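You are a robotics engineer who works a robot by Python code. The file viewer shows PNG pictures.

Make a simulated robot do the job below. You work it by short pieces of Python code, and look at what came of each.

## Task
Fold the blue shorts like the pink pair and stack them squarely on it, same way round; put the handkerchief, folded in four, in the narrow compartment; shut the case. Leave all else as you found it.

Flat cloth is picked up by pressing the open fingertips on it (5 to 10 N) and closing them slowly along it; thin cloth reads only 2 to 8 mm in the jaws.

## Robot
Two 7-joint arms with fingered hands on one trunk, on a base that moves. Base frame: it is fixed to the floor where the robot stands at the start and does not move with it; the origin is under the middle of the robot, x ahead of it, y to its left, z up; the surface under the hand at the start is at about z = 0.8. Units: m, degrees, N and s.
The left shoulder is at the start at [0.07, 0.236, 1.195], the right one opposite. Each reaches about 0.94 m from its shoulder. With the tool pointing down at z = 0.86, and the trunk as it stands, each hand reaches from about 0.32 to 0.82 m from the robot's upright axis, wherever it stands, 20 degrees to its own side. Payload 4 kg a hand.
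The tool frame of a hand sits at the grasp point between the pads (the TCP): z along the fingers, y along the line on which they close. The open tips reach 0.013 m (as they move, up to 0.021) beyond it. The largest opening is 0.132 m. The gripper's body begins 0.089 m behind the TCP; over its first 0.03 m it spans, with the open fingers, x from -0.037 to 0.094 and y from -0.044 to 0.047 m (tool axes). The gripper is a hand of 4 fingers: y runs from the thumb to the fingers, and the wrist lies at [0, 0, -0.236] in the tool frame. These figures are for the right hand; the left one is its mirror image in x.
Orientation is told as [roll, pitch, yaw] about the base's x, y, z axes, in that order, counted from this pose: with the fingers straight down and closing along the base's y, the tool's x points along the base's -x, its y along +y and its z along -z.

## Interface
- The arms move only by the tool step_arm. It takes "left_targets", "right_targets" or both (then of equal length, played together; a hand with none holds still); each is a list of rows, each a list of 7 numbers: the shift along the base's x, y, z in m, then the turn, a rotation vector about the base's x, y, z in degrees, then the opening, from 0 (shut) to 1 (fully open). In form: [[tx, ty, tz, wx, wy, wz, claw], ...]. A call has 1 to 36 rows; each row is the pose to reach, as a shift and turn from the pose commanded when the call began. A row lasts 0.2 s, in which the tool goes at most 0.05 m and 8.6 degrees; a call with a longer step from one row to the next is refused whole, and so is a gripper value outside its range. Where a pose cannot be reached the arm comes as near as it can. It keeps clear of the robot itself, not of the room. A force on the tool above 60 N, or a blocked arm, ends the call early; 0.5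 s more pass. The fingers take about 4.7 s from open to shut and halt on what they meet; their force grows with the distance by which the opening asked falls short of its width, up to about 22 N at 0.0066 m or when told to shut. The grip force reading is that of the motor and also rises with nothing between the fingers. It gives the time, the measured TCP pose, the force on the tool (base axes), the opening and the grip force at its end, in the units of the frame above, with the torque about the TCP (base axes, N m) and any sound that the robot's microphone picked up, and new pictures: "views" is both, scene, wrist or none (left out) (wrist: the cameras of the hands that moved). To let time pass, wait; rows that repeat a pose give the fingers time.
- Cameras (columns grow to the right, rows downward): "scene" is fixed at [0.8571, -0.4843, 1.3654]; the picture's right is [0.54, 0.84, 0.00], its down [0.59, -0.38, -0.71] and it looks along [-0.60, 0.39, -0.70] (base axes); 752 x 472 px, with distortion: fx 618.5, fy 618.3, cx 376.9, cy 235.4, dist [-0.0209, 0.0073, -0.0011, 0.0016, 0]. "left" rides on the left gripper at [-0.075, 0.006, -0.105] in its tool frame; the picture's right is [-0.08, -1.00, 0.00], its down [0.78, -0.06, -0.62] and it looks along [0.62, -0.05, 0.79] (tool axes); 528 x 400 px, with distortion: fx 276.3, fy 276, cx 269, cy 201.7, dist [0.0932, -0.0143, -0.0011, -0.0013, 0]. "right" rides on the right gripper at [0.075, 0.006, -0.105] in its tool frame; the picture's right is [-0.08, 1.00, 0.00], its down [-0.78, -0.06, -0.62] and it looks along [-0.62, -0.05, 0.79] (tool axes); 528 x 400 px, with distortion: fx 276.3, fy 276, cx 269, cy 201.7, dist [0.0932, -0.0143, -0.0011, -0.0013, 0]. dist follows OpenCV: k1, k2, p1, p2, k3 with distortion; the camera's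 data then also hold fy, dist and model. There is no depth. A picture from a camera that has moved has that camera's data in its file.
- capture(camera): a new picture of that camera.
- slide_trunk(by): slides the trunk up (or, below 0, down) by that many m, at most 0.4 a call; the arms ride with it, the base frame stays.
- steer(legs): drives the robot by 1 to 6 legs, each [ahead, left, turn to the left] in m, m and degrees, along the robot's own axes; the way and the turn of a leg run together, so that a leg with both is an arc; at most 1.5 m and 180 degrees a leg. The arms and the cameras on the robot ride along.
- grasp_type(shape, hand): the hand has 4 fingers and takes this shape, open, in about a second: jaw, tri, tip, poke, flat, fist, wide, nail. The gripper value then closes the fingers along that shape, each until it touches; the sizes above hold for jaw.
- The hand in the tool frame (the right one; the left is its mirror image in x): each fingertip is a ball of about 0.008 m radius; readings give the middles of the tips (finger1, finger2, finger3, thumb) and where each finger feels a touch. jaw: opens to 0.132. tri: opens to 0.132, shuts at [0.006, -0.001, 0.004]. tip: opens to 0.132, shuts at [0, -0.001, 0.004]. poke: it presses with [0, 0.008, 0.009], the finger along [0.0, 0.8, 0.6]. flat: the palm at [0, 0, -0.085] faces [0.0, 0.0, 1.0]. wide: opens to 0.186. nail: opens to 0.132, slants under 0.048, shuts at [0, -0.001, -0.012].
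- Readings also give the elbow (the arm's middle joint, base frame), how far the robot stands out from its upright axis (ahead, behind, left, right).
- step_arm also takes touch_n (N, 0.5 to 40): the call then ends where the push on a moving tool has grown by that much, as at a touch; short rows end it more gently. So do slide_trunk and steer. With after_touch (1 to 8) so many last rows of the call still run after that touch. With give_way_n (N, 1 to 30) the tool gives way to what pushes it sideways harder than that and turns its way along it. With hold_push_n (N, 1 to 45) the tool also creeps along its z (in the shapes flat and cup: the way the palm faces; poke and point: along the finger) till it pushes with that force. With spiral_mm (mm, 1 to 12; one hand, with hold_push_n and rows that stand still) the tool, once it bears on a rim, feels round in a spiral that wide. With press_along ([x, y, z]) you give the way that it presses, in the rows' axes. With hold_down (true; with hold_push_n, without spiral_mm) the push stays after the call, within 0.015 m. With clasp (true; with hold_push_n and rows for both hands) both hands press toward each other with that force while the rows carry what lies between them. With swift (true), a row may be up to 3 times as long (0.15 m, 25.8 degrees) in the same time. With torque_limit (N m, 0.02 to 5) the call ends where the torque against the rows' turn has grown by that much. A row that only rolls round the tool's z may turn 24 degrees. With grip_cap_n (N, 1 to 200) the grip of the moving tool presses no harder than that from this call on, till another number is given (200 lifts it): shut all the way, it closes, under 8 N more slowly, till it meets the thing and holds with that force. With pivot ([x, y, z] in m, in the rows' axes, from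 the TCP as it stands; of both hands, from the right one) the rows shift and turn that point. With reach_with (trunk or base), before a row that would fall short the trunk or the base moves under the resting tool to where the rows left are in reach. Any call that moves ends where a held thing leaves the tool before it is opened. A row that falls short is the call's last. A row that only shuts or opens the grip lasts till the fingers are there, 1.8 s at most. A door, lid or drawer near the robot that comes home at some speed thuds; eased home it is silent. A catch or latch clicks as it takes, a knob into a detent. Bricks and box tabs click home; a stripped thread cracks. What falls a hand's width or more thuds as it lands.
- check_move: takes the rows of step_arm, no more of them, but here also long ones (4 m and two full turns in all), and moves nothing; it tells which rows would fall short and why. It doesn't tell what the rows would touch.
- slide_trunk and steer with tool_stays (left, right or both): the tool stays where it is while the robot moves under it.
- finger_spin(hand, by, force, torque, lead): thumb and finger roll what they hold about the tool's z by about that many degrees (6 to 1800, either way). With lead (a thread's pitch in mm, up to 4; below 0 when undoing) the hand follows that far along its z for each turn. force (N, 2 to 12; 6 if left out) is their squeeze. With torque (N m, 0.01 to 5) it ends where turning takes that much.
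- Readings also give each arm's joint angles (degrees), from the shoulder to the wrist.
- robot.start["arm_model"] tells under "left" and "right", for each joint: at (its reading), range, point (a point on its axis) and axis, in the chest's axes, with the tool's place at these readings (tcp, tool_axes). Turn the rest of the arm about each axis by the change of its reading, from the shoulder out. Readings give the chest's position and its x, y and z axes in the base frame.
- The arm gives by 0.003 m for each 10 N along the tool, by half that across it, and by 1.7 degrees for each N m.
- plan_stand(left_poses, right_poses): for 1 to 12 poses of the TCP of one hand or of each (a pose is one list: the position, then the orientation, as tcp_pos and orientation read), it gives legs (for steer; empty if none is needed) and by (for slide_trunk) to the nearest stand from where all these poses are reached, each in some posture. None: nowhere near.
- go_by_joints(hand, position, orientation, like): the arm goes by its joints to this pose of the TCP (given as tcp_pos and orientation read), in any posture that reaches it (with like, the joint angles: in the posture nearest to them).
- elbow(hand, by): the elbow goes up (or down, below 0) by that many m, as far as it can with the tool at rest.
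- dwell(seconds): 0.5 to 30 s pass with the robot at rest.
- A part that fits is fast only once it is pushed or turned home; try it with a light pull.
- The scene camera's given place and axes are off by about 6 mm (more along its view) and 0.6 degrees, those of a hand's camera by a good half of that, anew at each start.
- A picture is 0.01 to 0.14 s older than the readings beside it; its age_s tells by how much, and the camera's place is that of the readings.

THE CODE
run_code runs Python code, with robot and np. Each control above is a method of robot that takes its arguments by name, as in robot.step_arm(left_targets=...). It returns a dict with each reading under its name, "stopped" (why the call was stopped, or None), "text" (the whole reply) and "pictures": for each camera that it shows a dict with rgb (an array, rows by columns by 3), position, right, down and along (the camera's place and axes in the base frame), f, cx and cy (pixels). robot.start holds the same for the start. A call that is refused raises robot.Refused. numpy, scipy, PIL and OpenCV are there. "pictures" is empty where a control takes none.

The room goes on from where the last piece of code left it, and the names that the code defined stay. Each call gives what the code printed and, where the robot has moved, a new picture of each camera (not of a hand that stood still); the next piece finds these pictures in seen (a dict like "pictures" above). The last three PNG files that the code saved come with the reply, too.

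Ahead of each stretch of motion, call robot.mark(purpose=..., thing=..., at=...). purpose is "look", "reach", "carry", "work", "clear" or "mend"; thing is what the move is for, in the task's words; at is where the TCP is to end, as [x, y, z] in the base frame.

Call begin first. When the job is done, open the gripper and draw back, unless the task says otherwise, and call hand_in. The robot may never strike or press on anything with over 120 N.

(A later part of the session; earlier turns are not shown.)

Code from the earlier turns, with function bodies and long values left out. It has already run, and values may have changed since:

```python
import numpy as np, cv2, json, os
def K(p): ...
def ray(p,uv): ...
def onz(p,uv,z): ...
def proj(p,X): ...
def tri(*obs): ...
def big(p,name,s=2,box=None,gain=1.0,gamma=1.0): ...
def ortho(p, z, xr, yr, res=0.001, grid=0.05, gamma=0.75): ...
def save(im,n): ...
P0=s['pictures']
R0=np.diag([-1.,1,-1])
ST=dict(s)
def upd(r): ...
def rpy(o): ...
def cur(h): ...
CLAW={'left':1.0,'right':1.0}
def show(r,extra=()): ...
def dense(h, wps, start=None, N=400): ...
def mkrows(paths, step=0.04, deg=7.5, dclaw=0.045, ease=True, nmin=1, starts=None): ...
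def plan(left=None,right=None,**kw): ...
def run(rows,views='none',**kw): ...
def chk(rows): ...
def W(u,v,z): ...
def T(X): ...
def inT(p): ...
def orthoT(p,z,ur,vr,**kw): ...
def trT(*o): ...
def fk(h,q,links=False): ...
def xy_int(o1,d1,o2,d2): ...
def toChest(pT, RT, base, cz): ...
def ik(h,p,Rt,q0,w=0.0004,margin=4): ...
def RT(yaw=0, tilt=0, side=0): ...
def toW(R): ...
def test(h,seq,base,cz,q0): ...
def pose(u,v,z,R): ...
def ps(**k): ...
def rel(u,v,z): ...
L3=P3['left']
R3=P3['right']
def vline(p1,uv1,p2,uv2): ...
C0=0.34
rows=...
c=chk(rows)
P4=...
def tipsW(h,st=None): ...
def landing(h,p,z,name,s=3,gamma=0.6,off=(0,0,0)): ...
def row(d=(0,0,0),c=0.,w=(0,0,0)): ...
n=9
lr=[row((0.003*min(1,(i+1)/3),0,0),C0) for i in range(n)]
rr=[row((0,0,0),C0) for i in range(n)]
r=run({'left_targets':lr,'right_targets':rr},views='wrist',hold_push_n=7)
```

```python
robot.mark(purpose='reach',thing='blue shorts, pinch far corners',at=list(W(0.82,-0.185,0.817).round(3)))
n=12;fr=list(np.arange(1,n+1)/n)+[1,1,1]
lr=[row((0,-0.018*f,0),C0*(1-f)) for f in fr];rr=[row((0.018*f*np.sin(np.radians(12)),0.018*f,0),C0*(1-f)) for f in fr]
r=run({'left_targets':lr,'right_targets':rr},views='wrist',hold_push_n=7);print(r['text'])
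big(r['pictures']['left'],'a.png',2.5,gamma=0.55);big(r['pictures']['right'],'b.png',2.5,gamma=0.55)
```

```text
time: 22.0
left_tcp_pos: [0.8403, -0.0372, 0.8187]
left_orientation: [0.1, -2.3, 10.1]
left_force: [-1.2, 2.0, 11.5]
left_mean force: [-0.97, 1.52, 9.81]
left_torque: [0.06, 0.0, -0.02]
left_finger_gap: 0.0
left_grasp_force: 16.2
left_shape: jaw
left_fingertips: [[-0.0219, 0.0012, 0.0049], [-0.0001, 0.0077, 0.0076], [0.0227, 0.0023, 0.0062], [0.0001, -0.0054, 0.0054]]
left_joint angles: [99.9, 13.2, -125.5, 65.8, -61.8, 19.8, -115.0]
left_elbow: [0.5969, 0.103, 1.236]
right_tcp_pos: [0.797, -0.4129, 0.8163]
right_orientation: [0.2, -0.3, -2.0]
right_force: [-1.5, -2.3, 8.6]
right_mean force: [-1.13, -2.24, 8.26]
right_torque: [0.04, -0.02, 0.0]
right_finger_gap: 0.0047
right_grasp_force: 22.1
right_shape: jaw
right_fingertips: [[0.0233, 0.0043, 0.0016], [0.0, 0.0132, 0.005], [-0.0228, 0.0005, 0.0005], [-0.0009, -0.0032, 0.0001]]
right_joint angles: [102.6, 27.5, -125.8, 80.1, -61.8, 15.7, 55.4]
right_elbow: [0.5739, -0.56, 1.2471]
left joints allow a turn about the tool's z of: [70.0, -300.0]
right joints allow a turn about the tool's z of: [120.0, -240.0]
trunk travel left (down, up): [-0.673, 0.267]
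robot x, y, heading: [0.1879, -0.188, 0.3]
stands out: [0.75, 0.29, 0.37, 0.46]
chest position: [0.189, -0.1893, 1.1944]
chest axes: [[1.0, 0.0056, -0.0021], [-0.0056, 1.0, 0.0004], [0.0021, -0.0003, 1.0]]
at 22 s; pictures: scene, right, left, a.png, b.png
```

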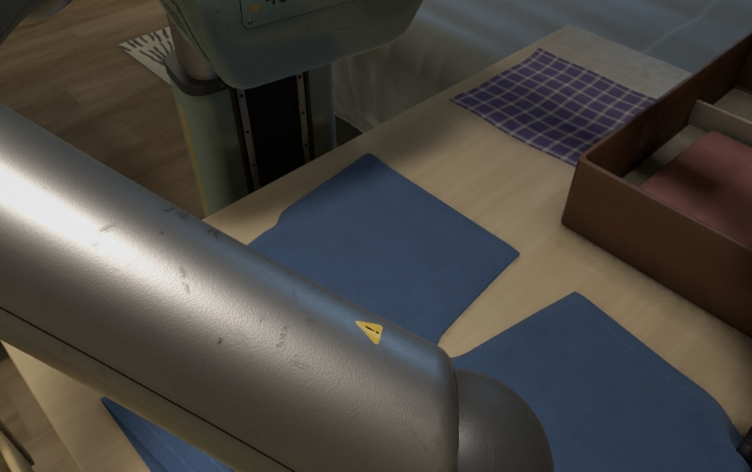

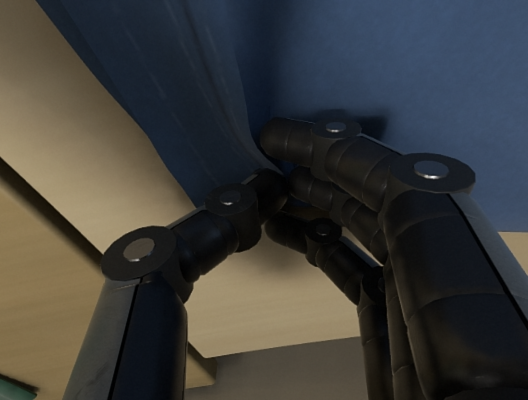

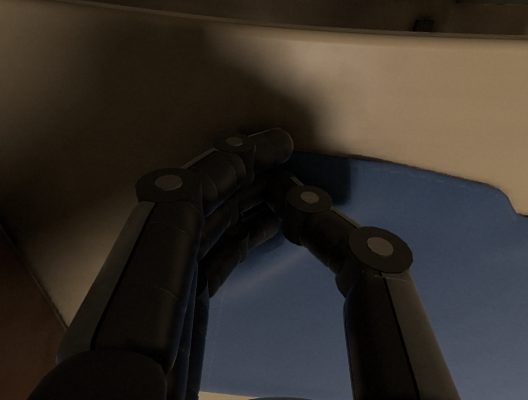

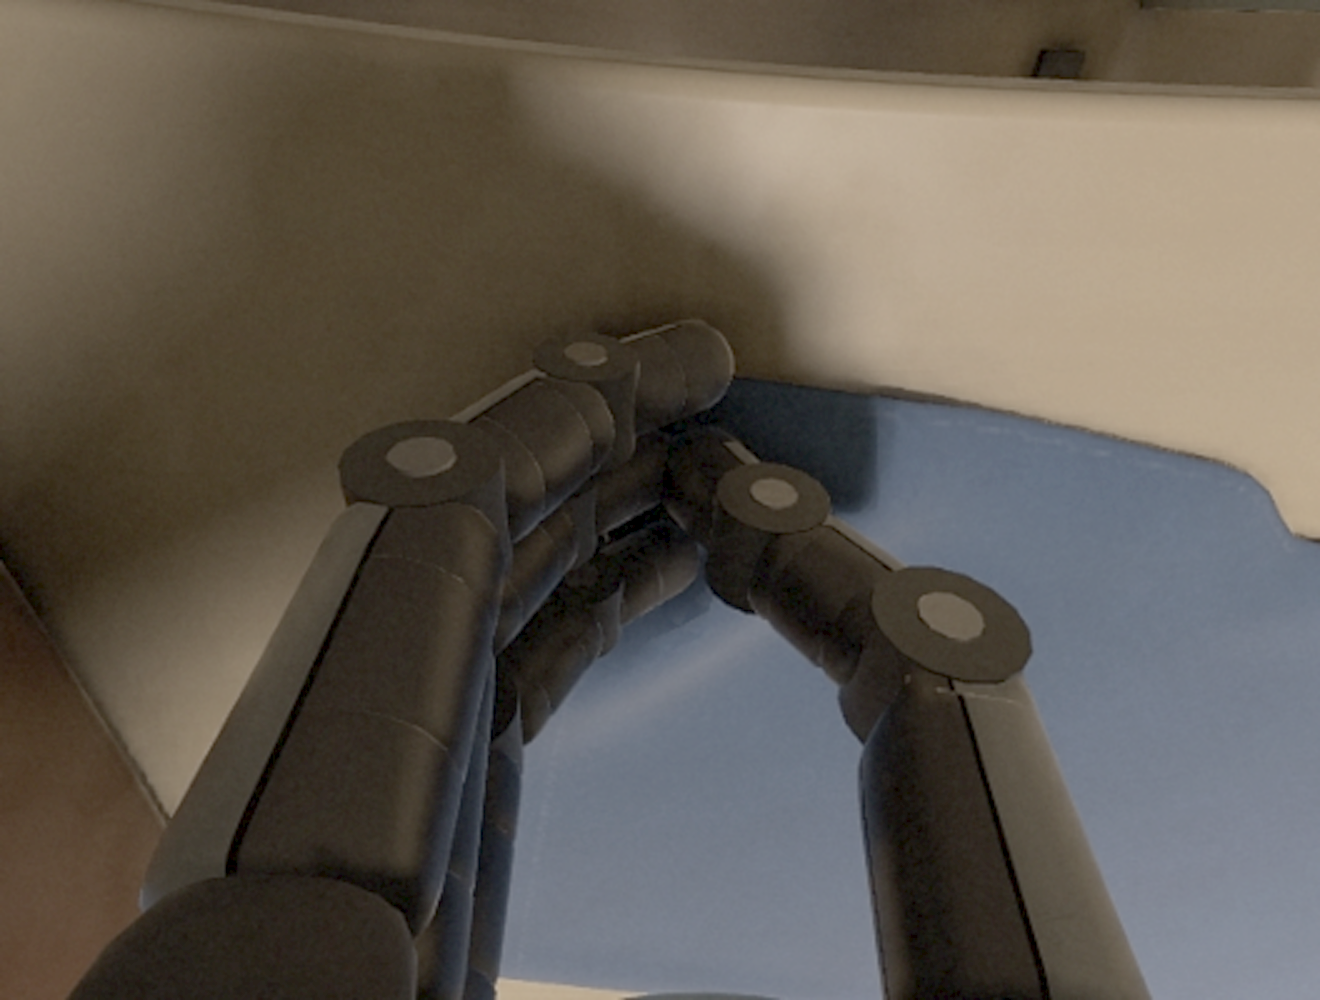

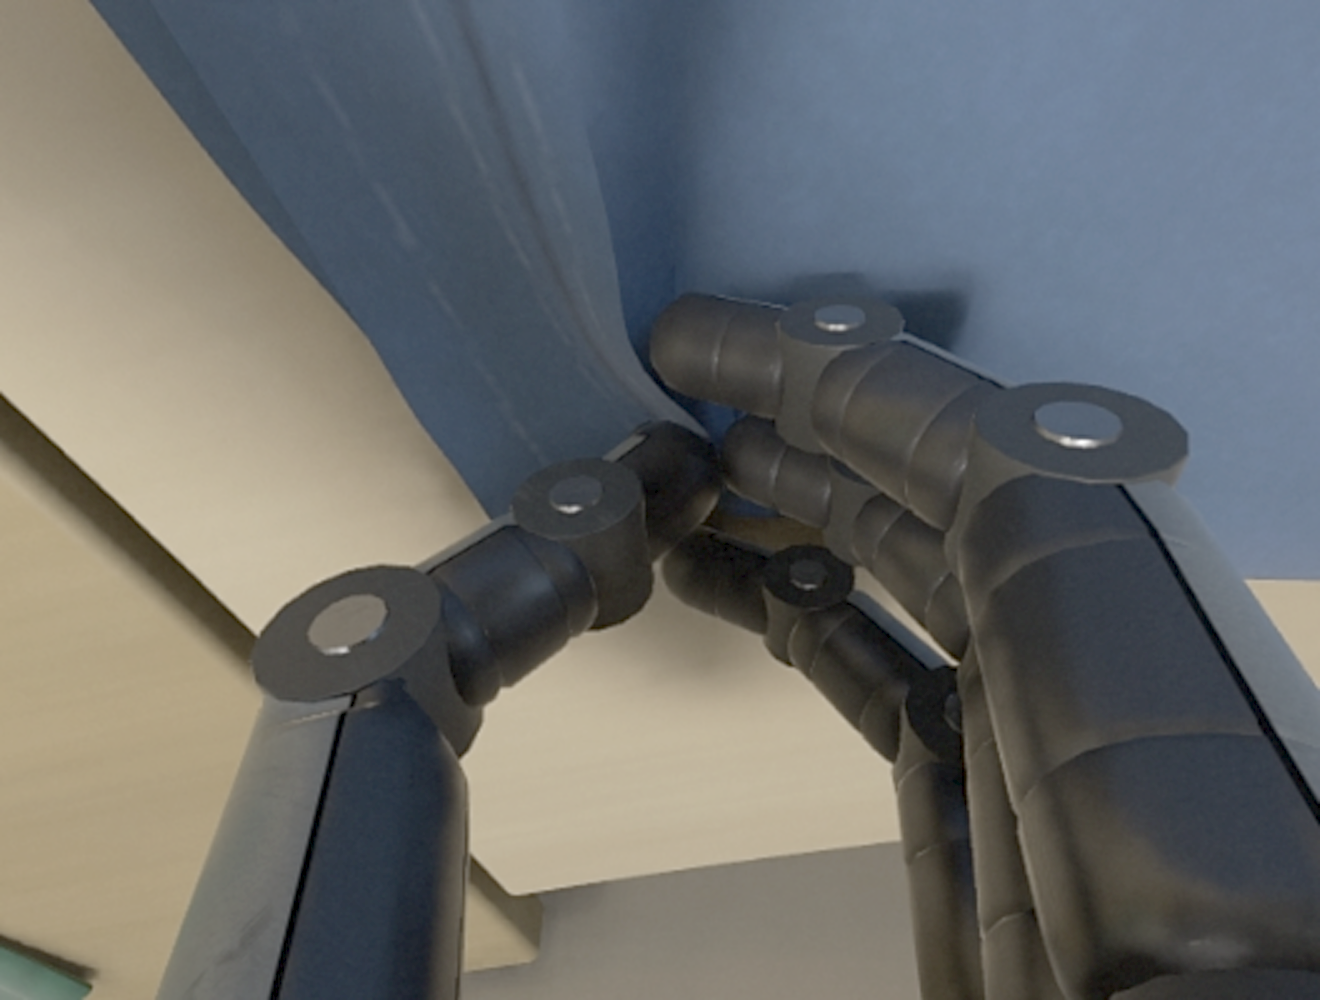

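```python
P5=dict(seen)
print(T(onz(P5['scene'],(576,292),0.805)),T(onz(P0['scene'],(567,284),0.805)))
save(orthoT(P5['scene'],0.805,(0.1,0.9),(-0.7,0.1),res=0.0008),'a.png')
save(orthoT(P5['left'],0.805,(0.5,0.9),(-0.4,0.0),res=0.0004,gamma=0.55),'b.png')
big(P5['scene'],'c.png',5,box=(560,280,752,472),gamma=0.55)
print([T(t).round(4) for t in tipsW('left')]);print([T(t).round(4) for t in tipsW('right')])
print([k for k in r.keys()])
```

```text
[ 0.5693522  -0.12925366  0.805     ] [ 0.55471298 -0.12656424  0.805     ]
[array([ 0.8432, -0.1813,  0.8147]), array([ 0.8215, -0.1748,  0.8111]), array([ 0.7986, -0.1803,  0.8116]), array([ 0.8212, -0.1879,  0.8133])]
[array([ 0.6913, -0.536 ,  0.8146]), array([ 0.716 , -0.5321,  0.8113]), array([ 0.7356, -0.5493,  0.8159]), array([ 0.7134, -0.5483,  0.8162])]
['stopped', 'text', 'time', 'left_tcp_pos', 'left_orientation', 'left_force', 'left_mean force', 'left_torque', 'left_finger_gap', 'left_grasp_force', 'left_shape', 'left_fingertips', 'left_joint angles', 'left_elbow', 'right_tcp_pos', 'right_orientation', 'right_force', 'right_mean force', 'right_torque', 'right_finger_gap', 'right_grasp_force', 'right_shape', 'right_fingertips', 'right_joint angles', 'right_elbow', "left joints allow a turn about the tool's z of", "right joints allow a turn about the tool's z of", 'trunk travel left (down, up)', 'robot x, y, heading', 'stands out', 'chest position', 'chest axes', 'pictures']
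at 22 s; pictures: a.png, b.png, c.png
```

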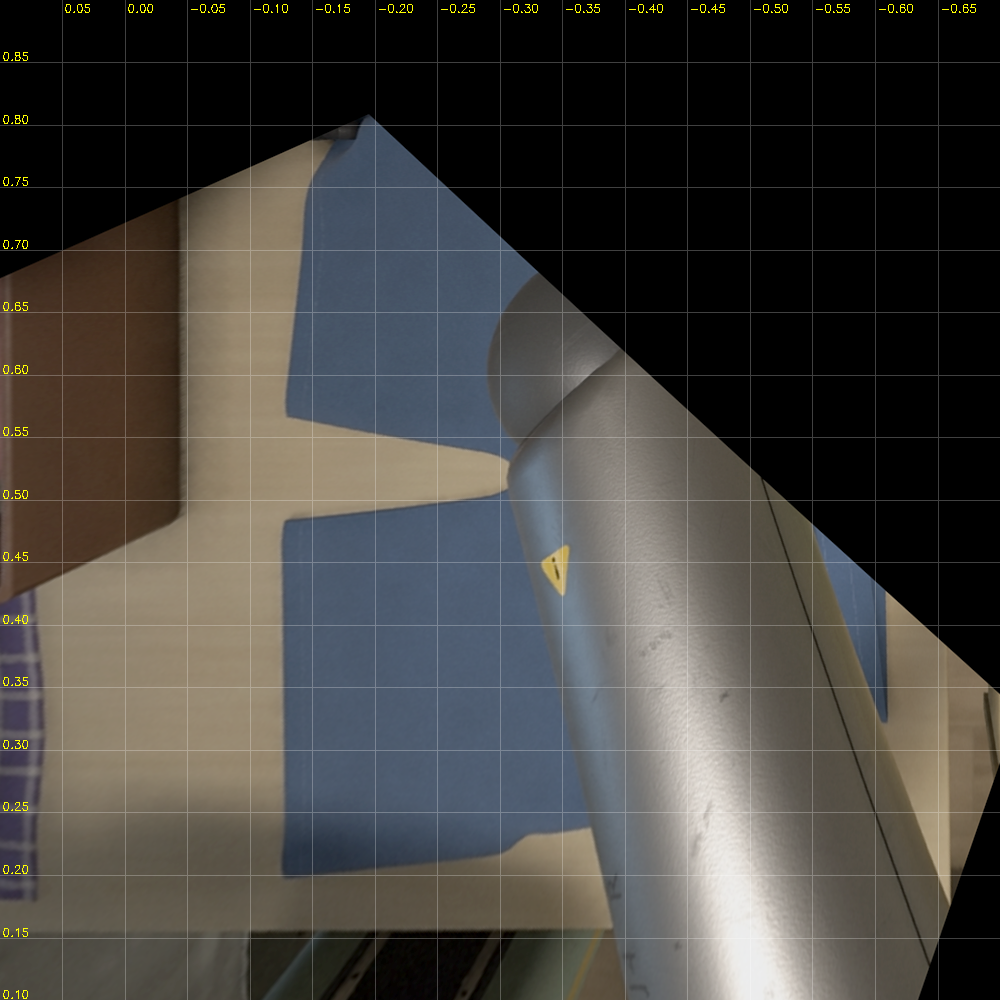

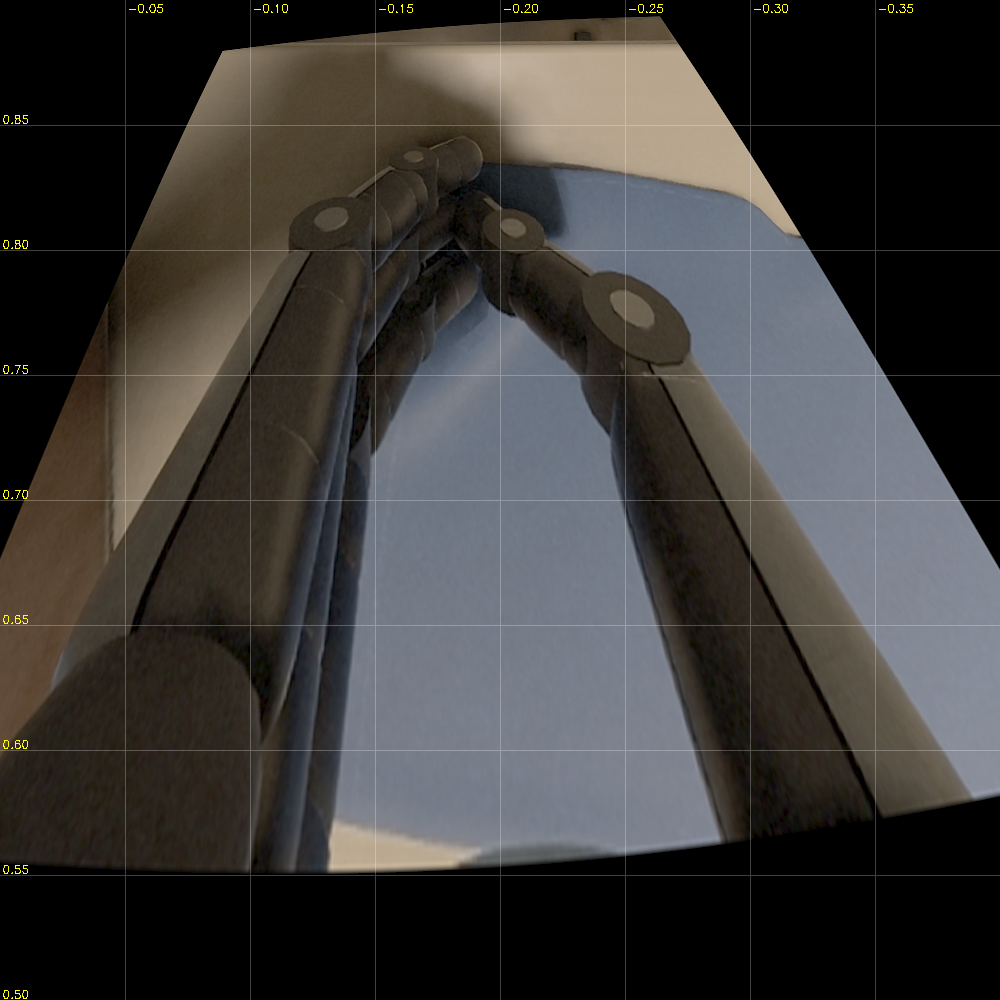

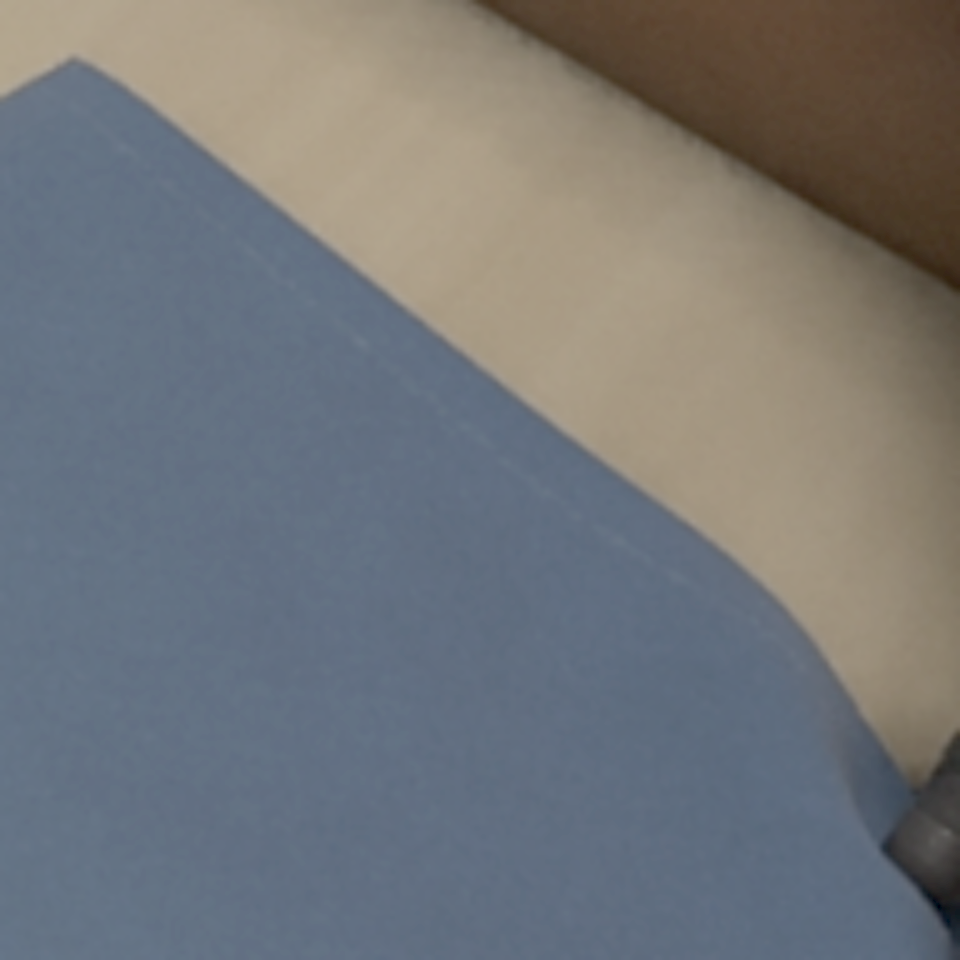

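```python
robot.mark(purpose='work',thing='blue shorts, lift hem corner',at=list(W(0.812,-0.18,0.848).round(3)))
lr=[row((-0.008*f*f,0.003*f,0.032*f),0) for f in(0.2,0.5,0.8,1)]
r=run({'left_targets':lr},views='both');show(r);print(r['left_fingertips'])
big(r['pictures']['left'],'a.png',2.5,gamma=0.55)
```

```text
t 24.1 stopped: None
left tcp_pos=[0.832, -0.036, 0.845] orientation=[0.0, -2.2, 10.0] force=[-0.3, 0.0, -0.2] finger_gap=0.0 grasp_force=3.3 joint angles=[103.2, 15.5, -124.1, 70.6, -63.8, 19.7, -113.8] elbow=[0.591, 0.1161, 1.255]
right tcp_pos=[0.7971, -0.4126, 0.8165] orientation=[0.2, -0.3, -2.0] force=[-0.9, -2.3, 9.8] finger_gap=0.0043 grasp_force=21.8 joint angles=[102.8, 27.7, -125.7, 80.5, -61.8, 15.5, 55.6] elbow=[0.5741, -0.561, 1.2481]
base [0.1879, -0.1881, 0.3] chest [0.1903, -0.1893, 1.1944]
left joints allow a turn about the tool's z of [70.0, -300.0]
[[-0.0226, 0.0039, 0.0057], [-0.0001, 0.0077, 0.0076], [0.022, 0.0017, 0.0044], [0.0004, -0.0058, 0.003]]
at 24 s; pictures: scene, left, a.png
```

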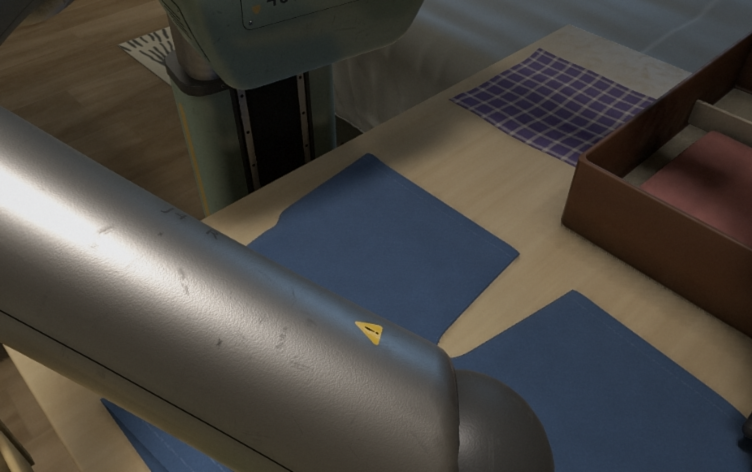

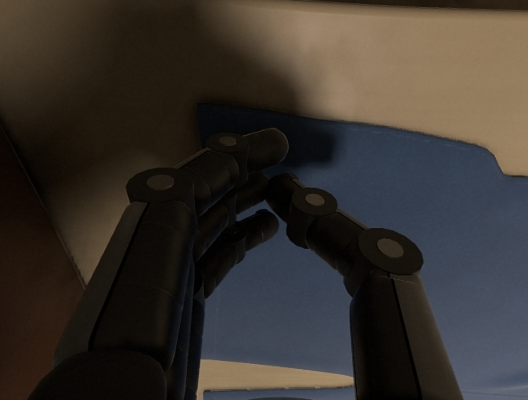

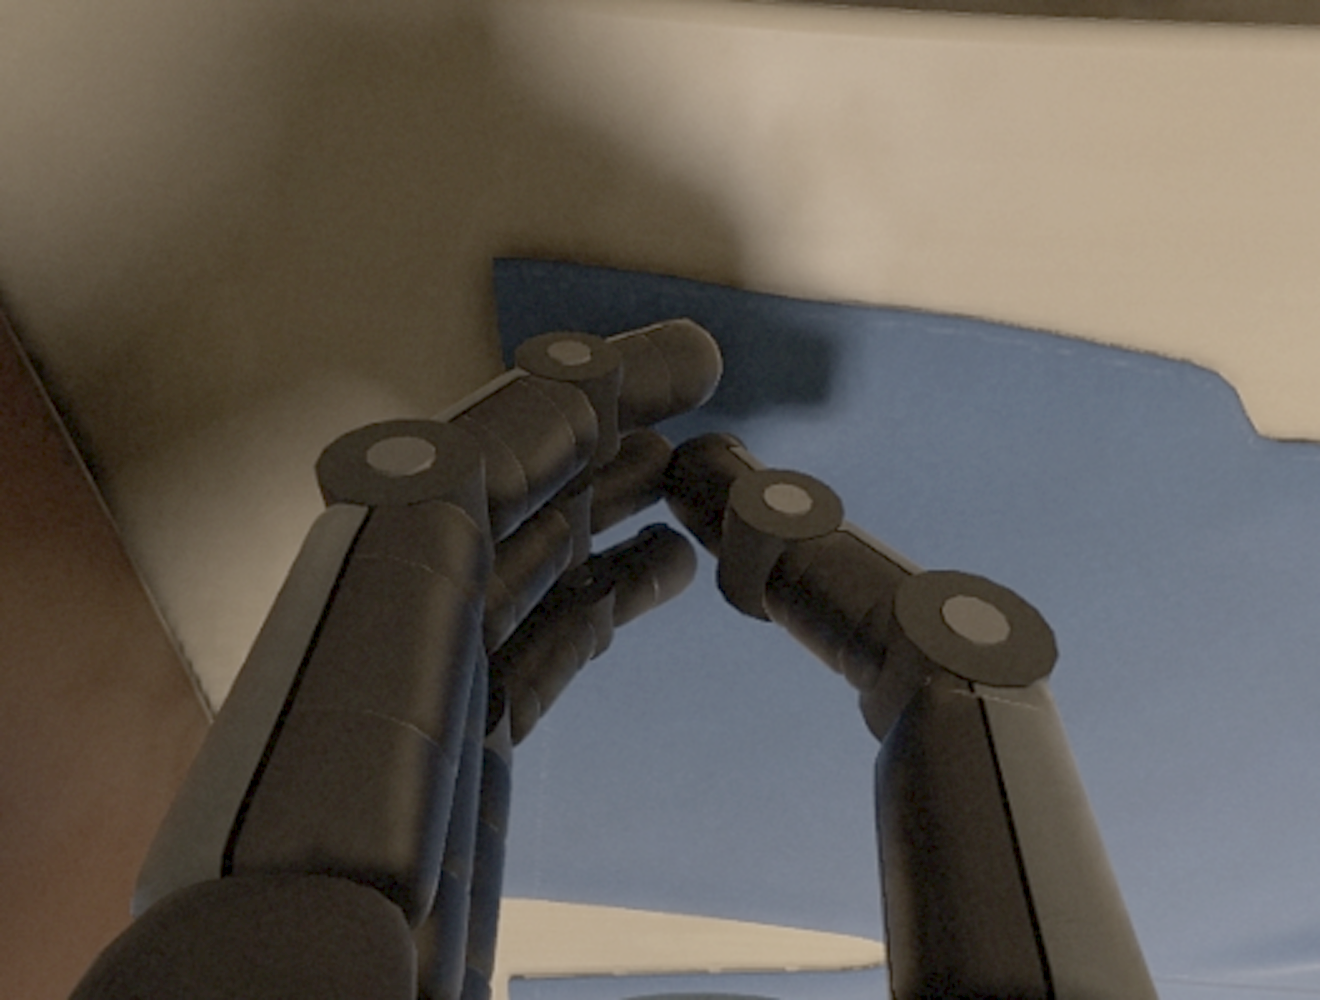

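```python
P6=dict(seen)
save(orthoT(P6['left'],0.805,(0.5,0.9),(-0.45,-0.05),res=0.0004,gamma=0.55),'a.png')
big(P4['right'],'b.png',5,box=(60,0,340,230),gamma=0.5)
big(P0['scene'],'c.png',8,box=(80,350,250,472),gamma=0.6)
print([T(onz(P6['left'],np.array(uv)/2.5,0.805)).round(4) for uv in[(494,258),(820,298),(980,320),(1195,360),(1255,436)]])
```

```text
[array([ 0.8368, -0.1417,  0.805 ]), array([ 0.8338, -0.2102,  0.805 ]), array([ 0.8311, -0.2455,  0.805 ]), array([ 0.8245, -0.2944,  0.805 ]), array([ 0.8067, -0.3174,  0.805 ])]
at 24 s; pictures: a.png, b.png, c.png
```

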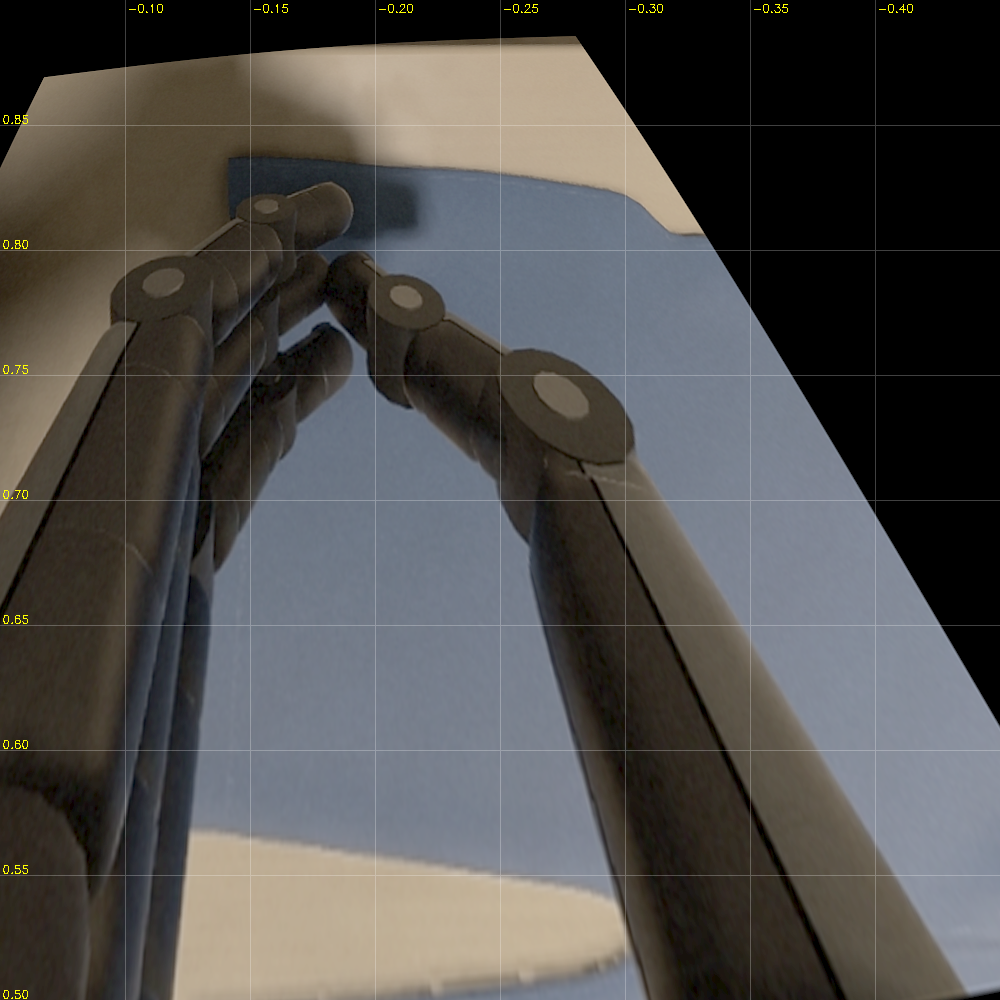

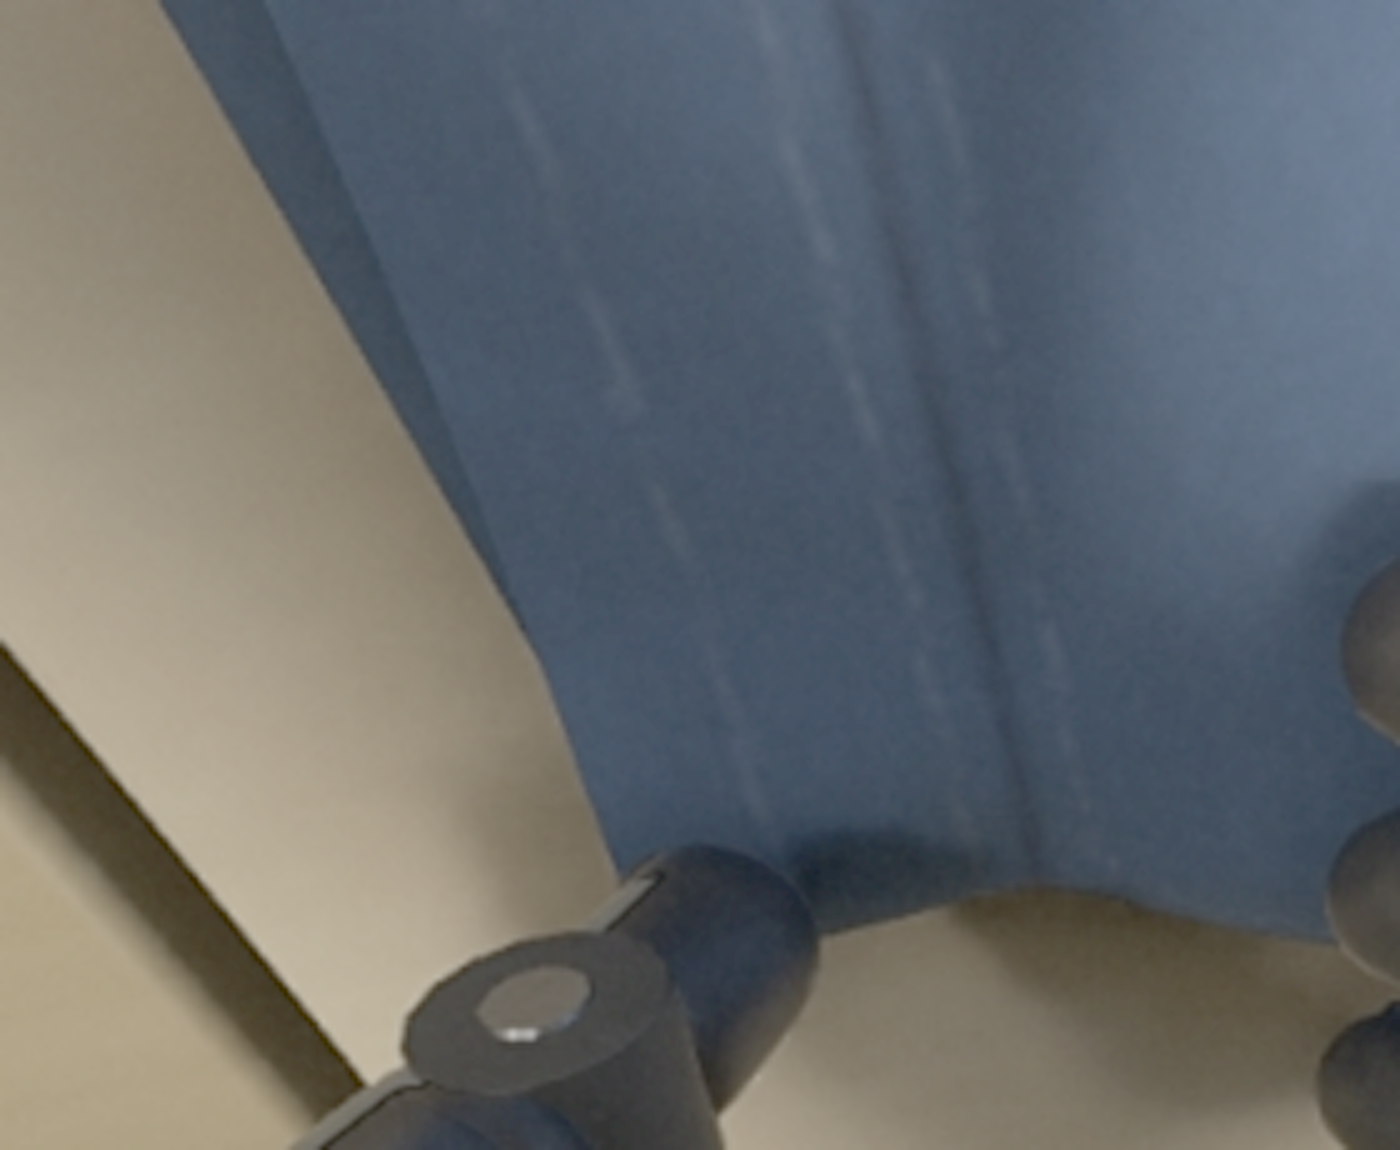

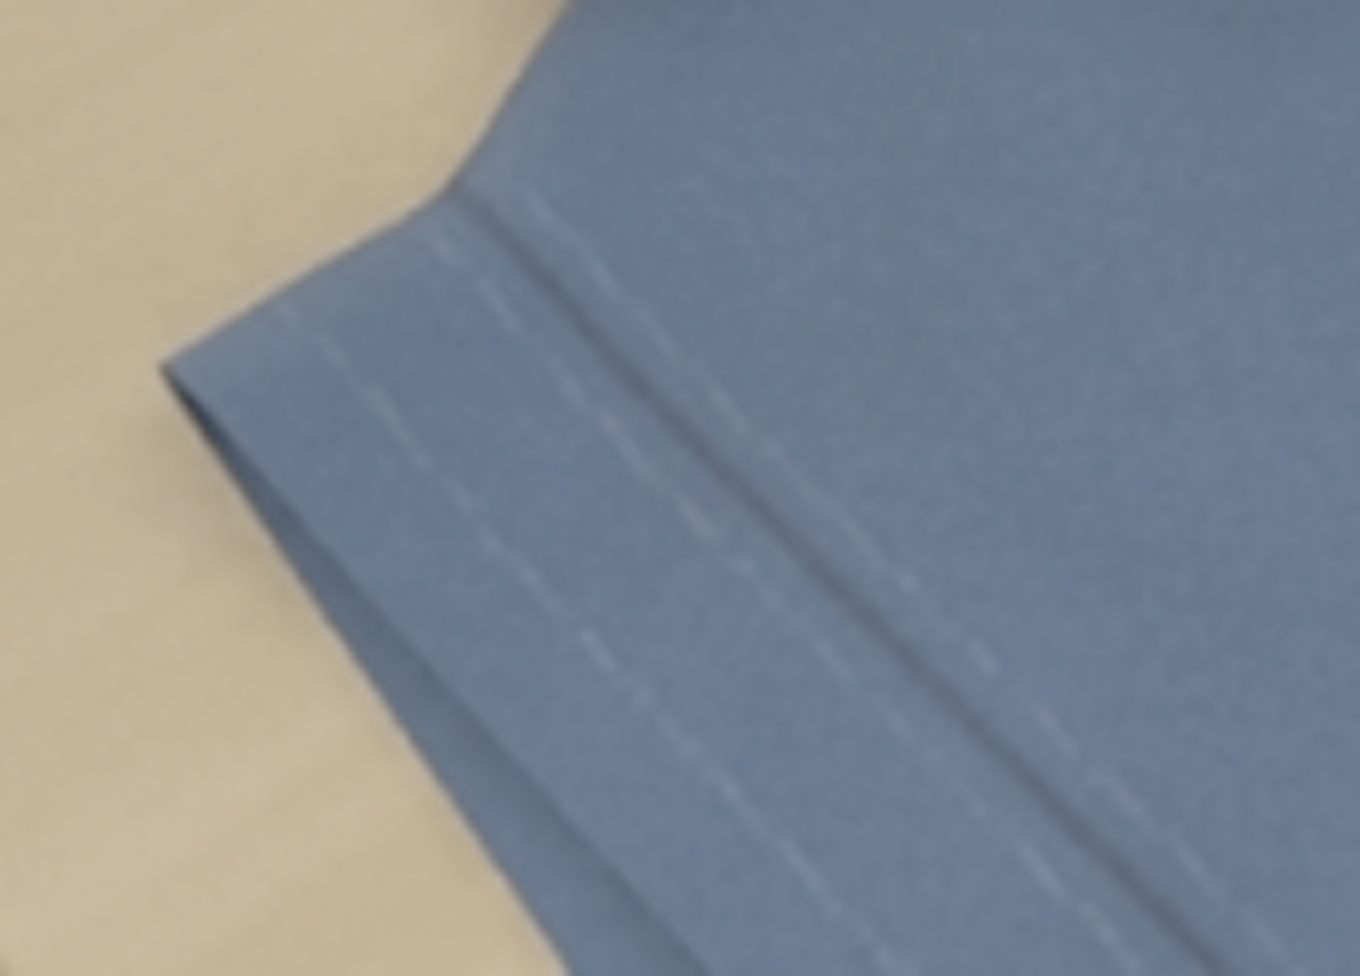

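```python
C1=0.645
robot.mark(purpose='mend',thing='blue shorts, hem corner again',at=list(W(0.818,-0.199,0.817).round(3)))
rows=plan(left=[(W(0.816,-0.195,0.840),toW(RT(0,1,1)),0.5),(W(0.818,-0.199,0.828),toW(RT(0,0.5,1.5)),C1)],dclaw=0.05)
r=run(rows);show(r);print(r['left_fingertips'])
r=run({'left_targets':[row((0,0,0),C1)]*7},views='wrist',hold_push_n=8);show(r);print(r['left_torque'],[T(t).round(4) for t in tipsW('left')])
n=8;fr=np.arange(1,n+1)/n
r=run({'left_targets':[row((0,-0.012*f,0),C1-0.25*f) for f in fr]},views='both',hold_push_n=8);show(r);print(r['left_torque'],[T(t).round(4) for t in tipsW('left')])
big(r['pictures']['left'],'a.png',2.5,gamma=0.55)
```

```text
t 27.6 stopped: None
left tcp_pos=[0.8401, -0.0543, 0.8275] orientation=[1.5, -0.5, 9.9] force=[-0.2, 0.0, 0.2] finger_gap=0.0592 grasp_force=0.0 joint angles=[100.2, 9.1, -125.9, 61.7, -64.7, 23.4, -115.6] elbow=[0.6001, 0.079, 1.238]
right tcp_pos=[0.7971, -0.4126, 0.8164] orientation=[0.2, -0.3, -2.0] force=[-0.9, -1.9, 9.9] finger_gap=0.0039 grasp_force=22.4 joint angles=[102.8, 27.7, -125.7, 80.5, -61.8, 15.5, 55.6] elbow=[0.5741, -0.561, 1.2481]
base [0.1879, -0.188, 0.3] chest [0.1904, -0.1894, 1.1944]
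left joints allow a turn about the tool's z of [70.0, -300.0]
[[-0.0232, 0.0379, 0.0055], [0.0001, 0.038, 0.0065], [0.0235, 0.0383, 0.0064], [-0.0003, -0.039, 0.0039]]
t 29.2 stopped: None
left tcp_pos=[0.8403, -0.0543, 0.8167] orientation=[1.1, -0.5, 9.9] force=[-1.7, 0.6, 7.2] finger_gap=0.0842 grasp_force=0.0 joint angles=[99.0, 9.1, -126.1, 61.0, -63.6, 23.0, -115.8] elbow=[0.6, 0.079, 1.231]
right tcp_pos=[0.797, -0.4126, 0.8165] orientation=[0.2, -0.4, -2.0] force=[-0.2, -1.8, 9.4] finger_gap=0.0039 grasp_force=22.2 joint angles=[102.7, 27.6, -125.7, 80.4, -61.8, 15.5, 55.6] elbow=[0.5739, -0.5609, 1.2469]
base [0.1879, -0.188, 0.3] chest [0.1894, -0.1896, 1.1945]
left_mean force [-0.69, 0.28, 3.4]
right_mean force [-0.51, -1.86, 9.46]
left joints allow a turn about the tool's z of [70.0, -300.0]
[-0.32, -0.03, -0.08] [array([ 0.8414, -0.1491,  0.8125]), array([ 0.8174, -0.1477,  0.8135]), array([ 0.7953, -0.1484,  0.8129]), array([ 0.818 , -0.2512,  0.8124])]
t 31.3 stopped: None
left tcp_pos=[0.8427, -0.0648, 0.8179] orientation=[1.2, -0.6, 10.0] force=[-0.9, 2.5, 11.1] finger_gap=0.054 grasp_force=0.1 joint angles=[98.7, 7.2, -126.2, 59.0, -63.9, 23.8, -115.6] elbow=[0.601, 0.067, 1.2291]
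right tcp_pos=[0.7969, -0.4124, 0.8165] orientation=[0.2, -0.4, -2.0] force=[0.1, -1.7, 8.8] finger_gap=0.0038 grasp_force=22.0 joint angles=[102.7, 27.6, -125.8, 80.3, -61.8, 15.5, 55.6] elbow=[0.5739, -0.5609, 1.2469]
base [0.1879, -0.188, 0.3] chest [0.1891, -0.1894, 1.1945]
left joints allow a turn about the tool's z of [70.0, -300.0]
[-0.29, 0.02, -0.01] [array([ 0.8418, -0.1755,  0.8131]), array([ 0.8185, -0.1755,  0.8127]), array([ 0.7956, -0.1752,  0.8128]), array([ 0.8193, -0.2467,  0.8129])]
at 31 s; pictures: scene, left, a.png
```

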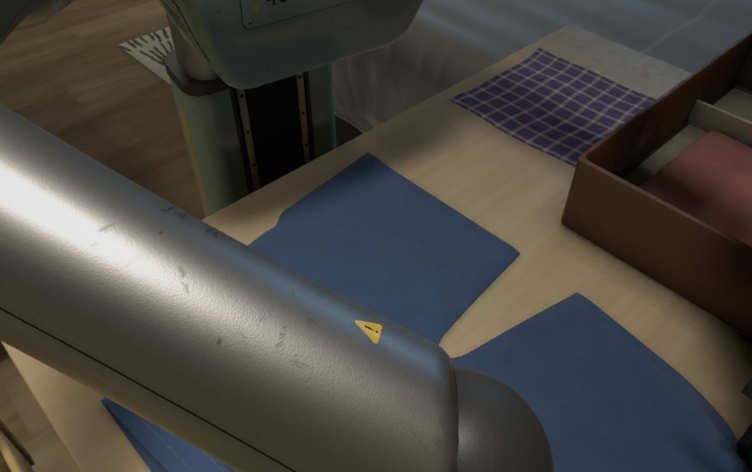

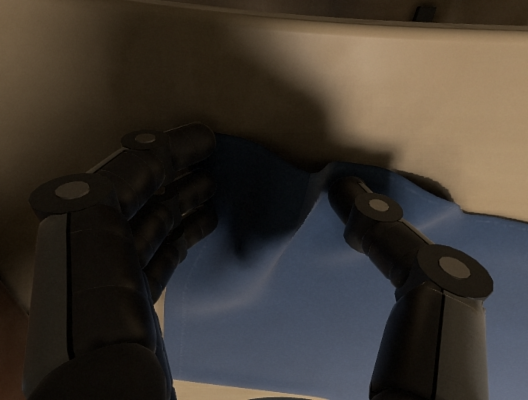

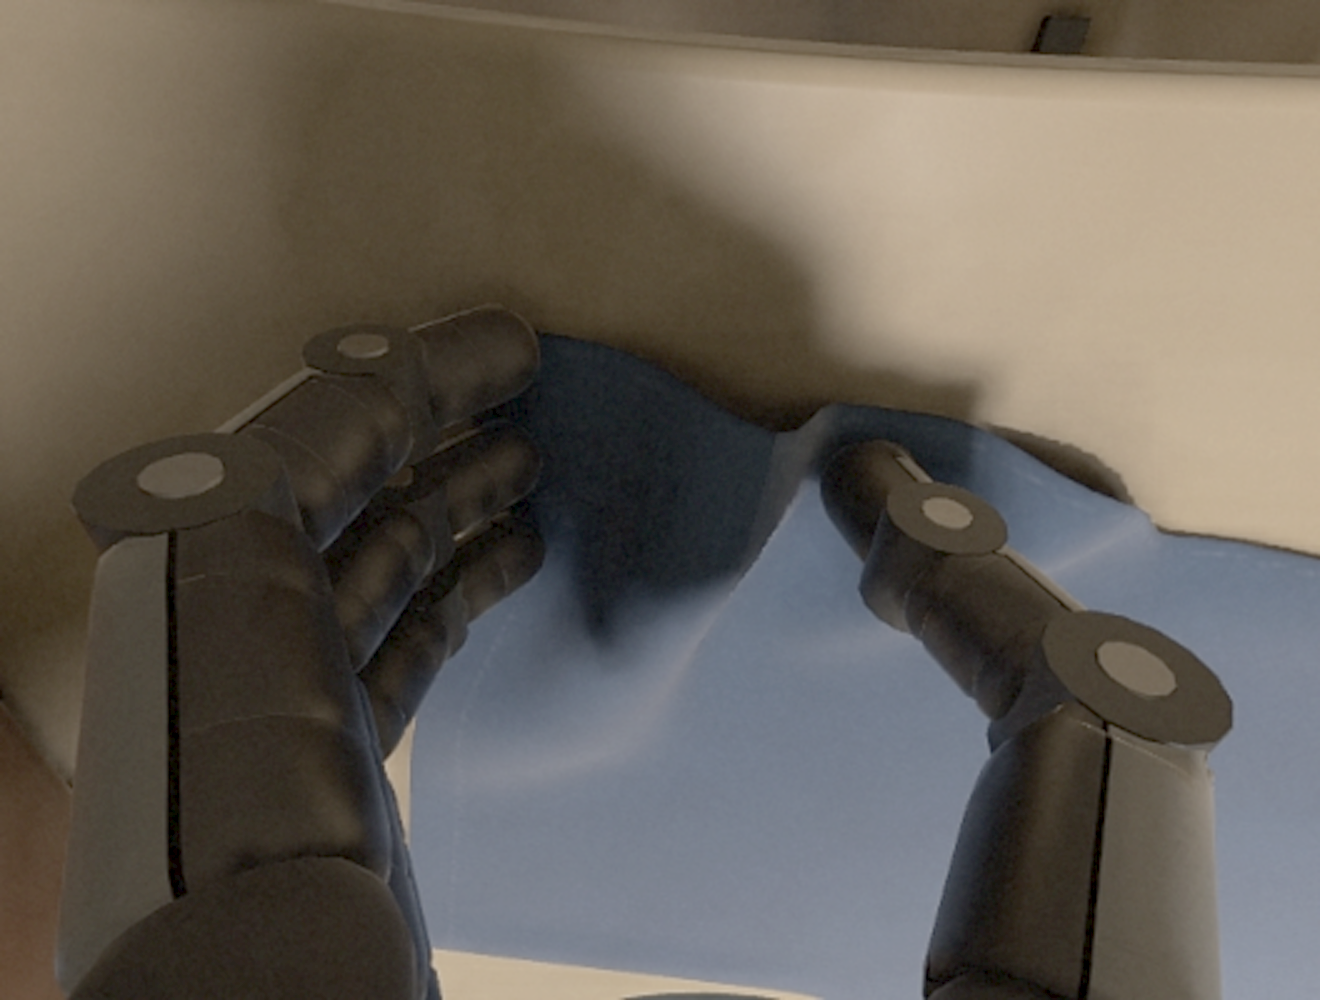

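```python
robot.mark(purpose='reach',thing='blue shorts, pinch hem corner',at=list(W(0.818,-0.23,0.817).round(3)))
n=12;fr=list(np.arange(1,n+1)/n)+[1,1,1];c0=CLAW['left']
r=run({'left_targets':[row((0,-0.020*f,0),c0*(1-f)) for f in fr]},views='both',hold_push_n=6);show(r);print(r['left_torque'],[T(t).round(4) for t in tipsW('left')])
big(r['pictures']['left'],'a.png',2.5,gamma=0.55)
save(orthoT(r['pictures']['scene'],0.805,(0.1,0.9),(-0.7,0.1),res=0.0008),'b.png')
```

```text
t 34.6 stopped: None
left tcp_pos=[0.8459, -0.0842, 0.8164] orientation=[1.8, -0.6, 10.0] force=[-0.9, 1.5, 7.1] finger_gap=0.0072 grasp_force=21.9 joint angles=[97.9, 3.4, -126.7, 55.3, -64.7, 25.0, -115.3] elbow=[0.6019, 0.044, 1.2241]
right tcp_pos=[0.797, -0.4125, 0.8165] orientation=[0.2, -0.4, -2.0] force=[-0.3, -1.5, 9.3] finger_gap=0.0038 grasp_force=21.8 joint angles=[102.7, 27.6, -125.7, 80.4, -61.8, 15.6, 55.6] elbow=[0.5739, -0.5609, 1.2469]
base [0.1879, -0.1881, 0.3] chest [0.1895, -0.1896, 1.1945]
left_mean force [-0.79, 1.63, 6.99]
right_mean force [-0.31, -1.56, 9.37]
left joints allow a turn about the tool's z of [70.0, -300.0]
[0.1, -0.04, -0.02] [array([ 0.8414, -0.2269,  0.8156]), array([ 0.8185, -0.2141,  0.8114]), array([ 0.7956, -0.2237,  0.8144]), array([ 0.8188, -0.2327,  0.8176])]
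at 35 s; pictures: scene, left, a.png, b.png
```

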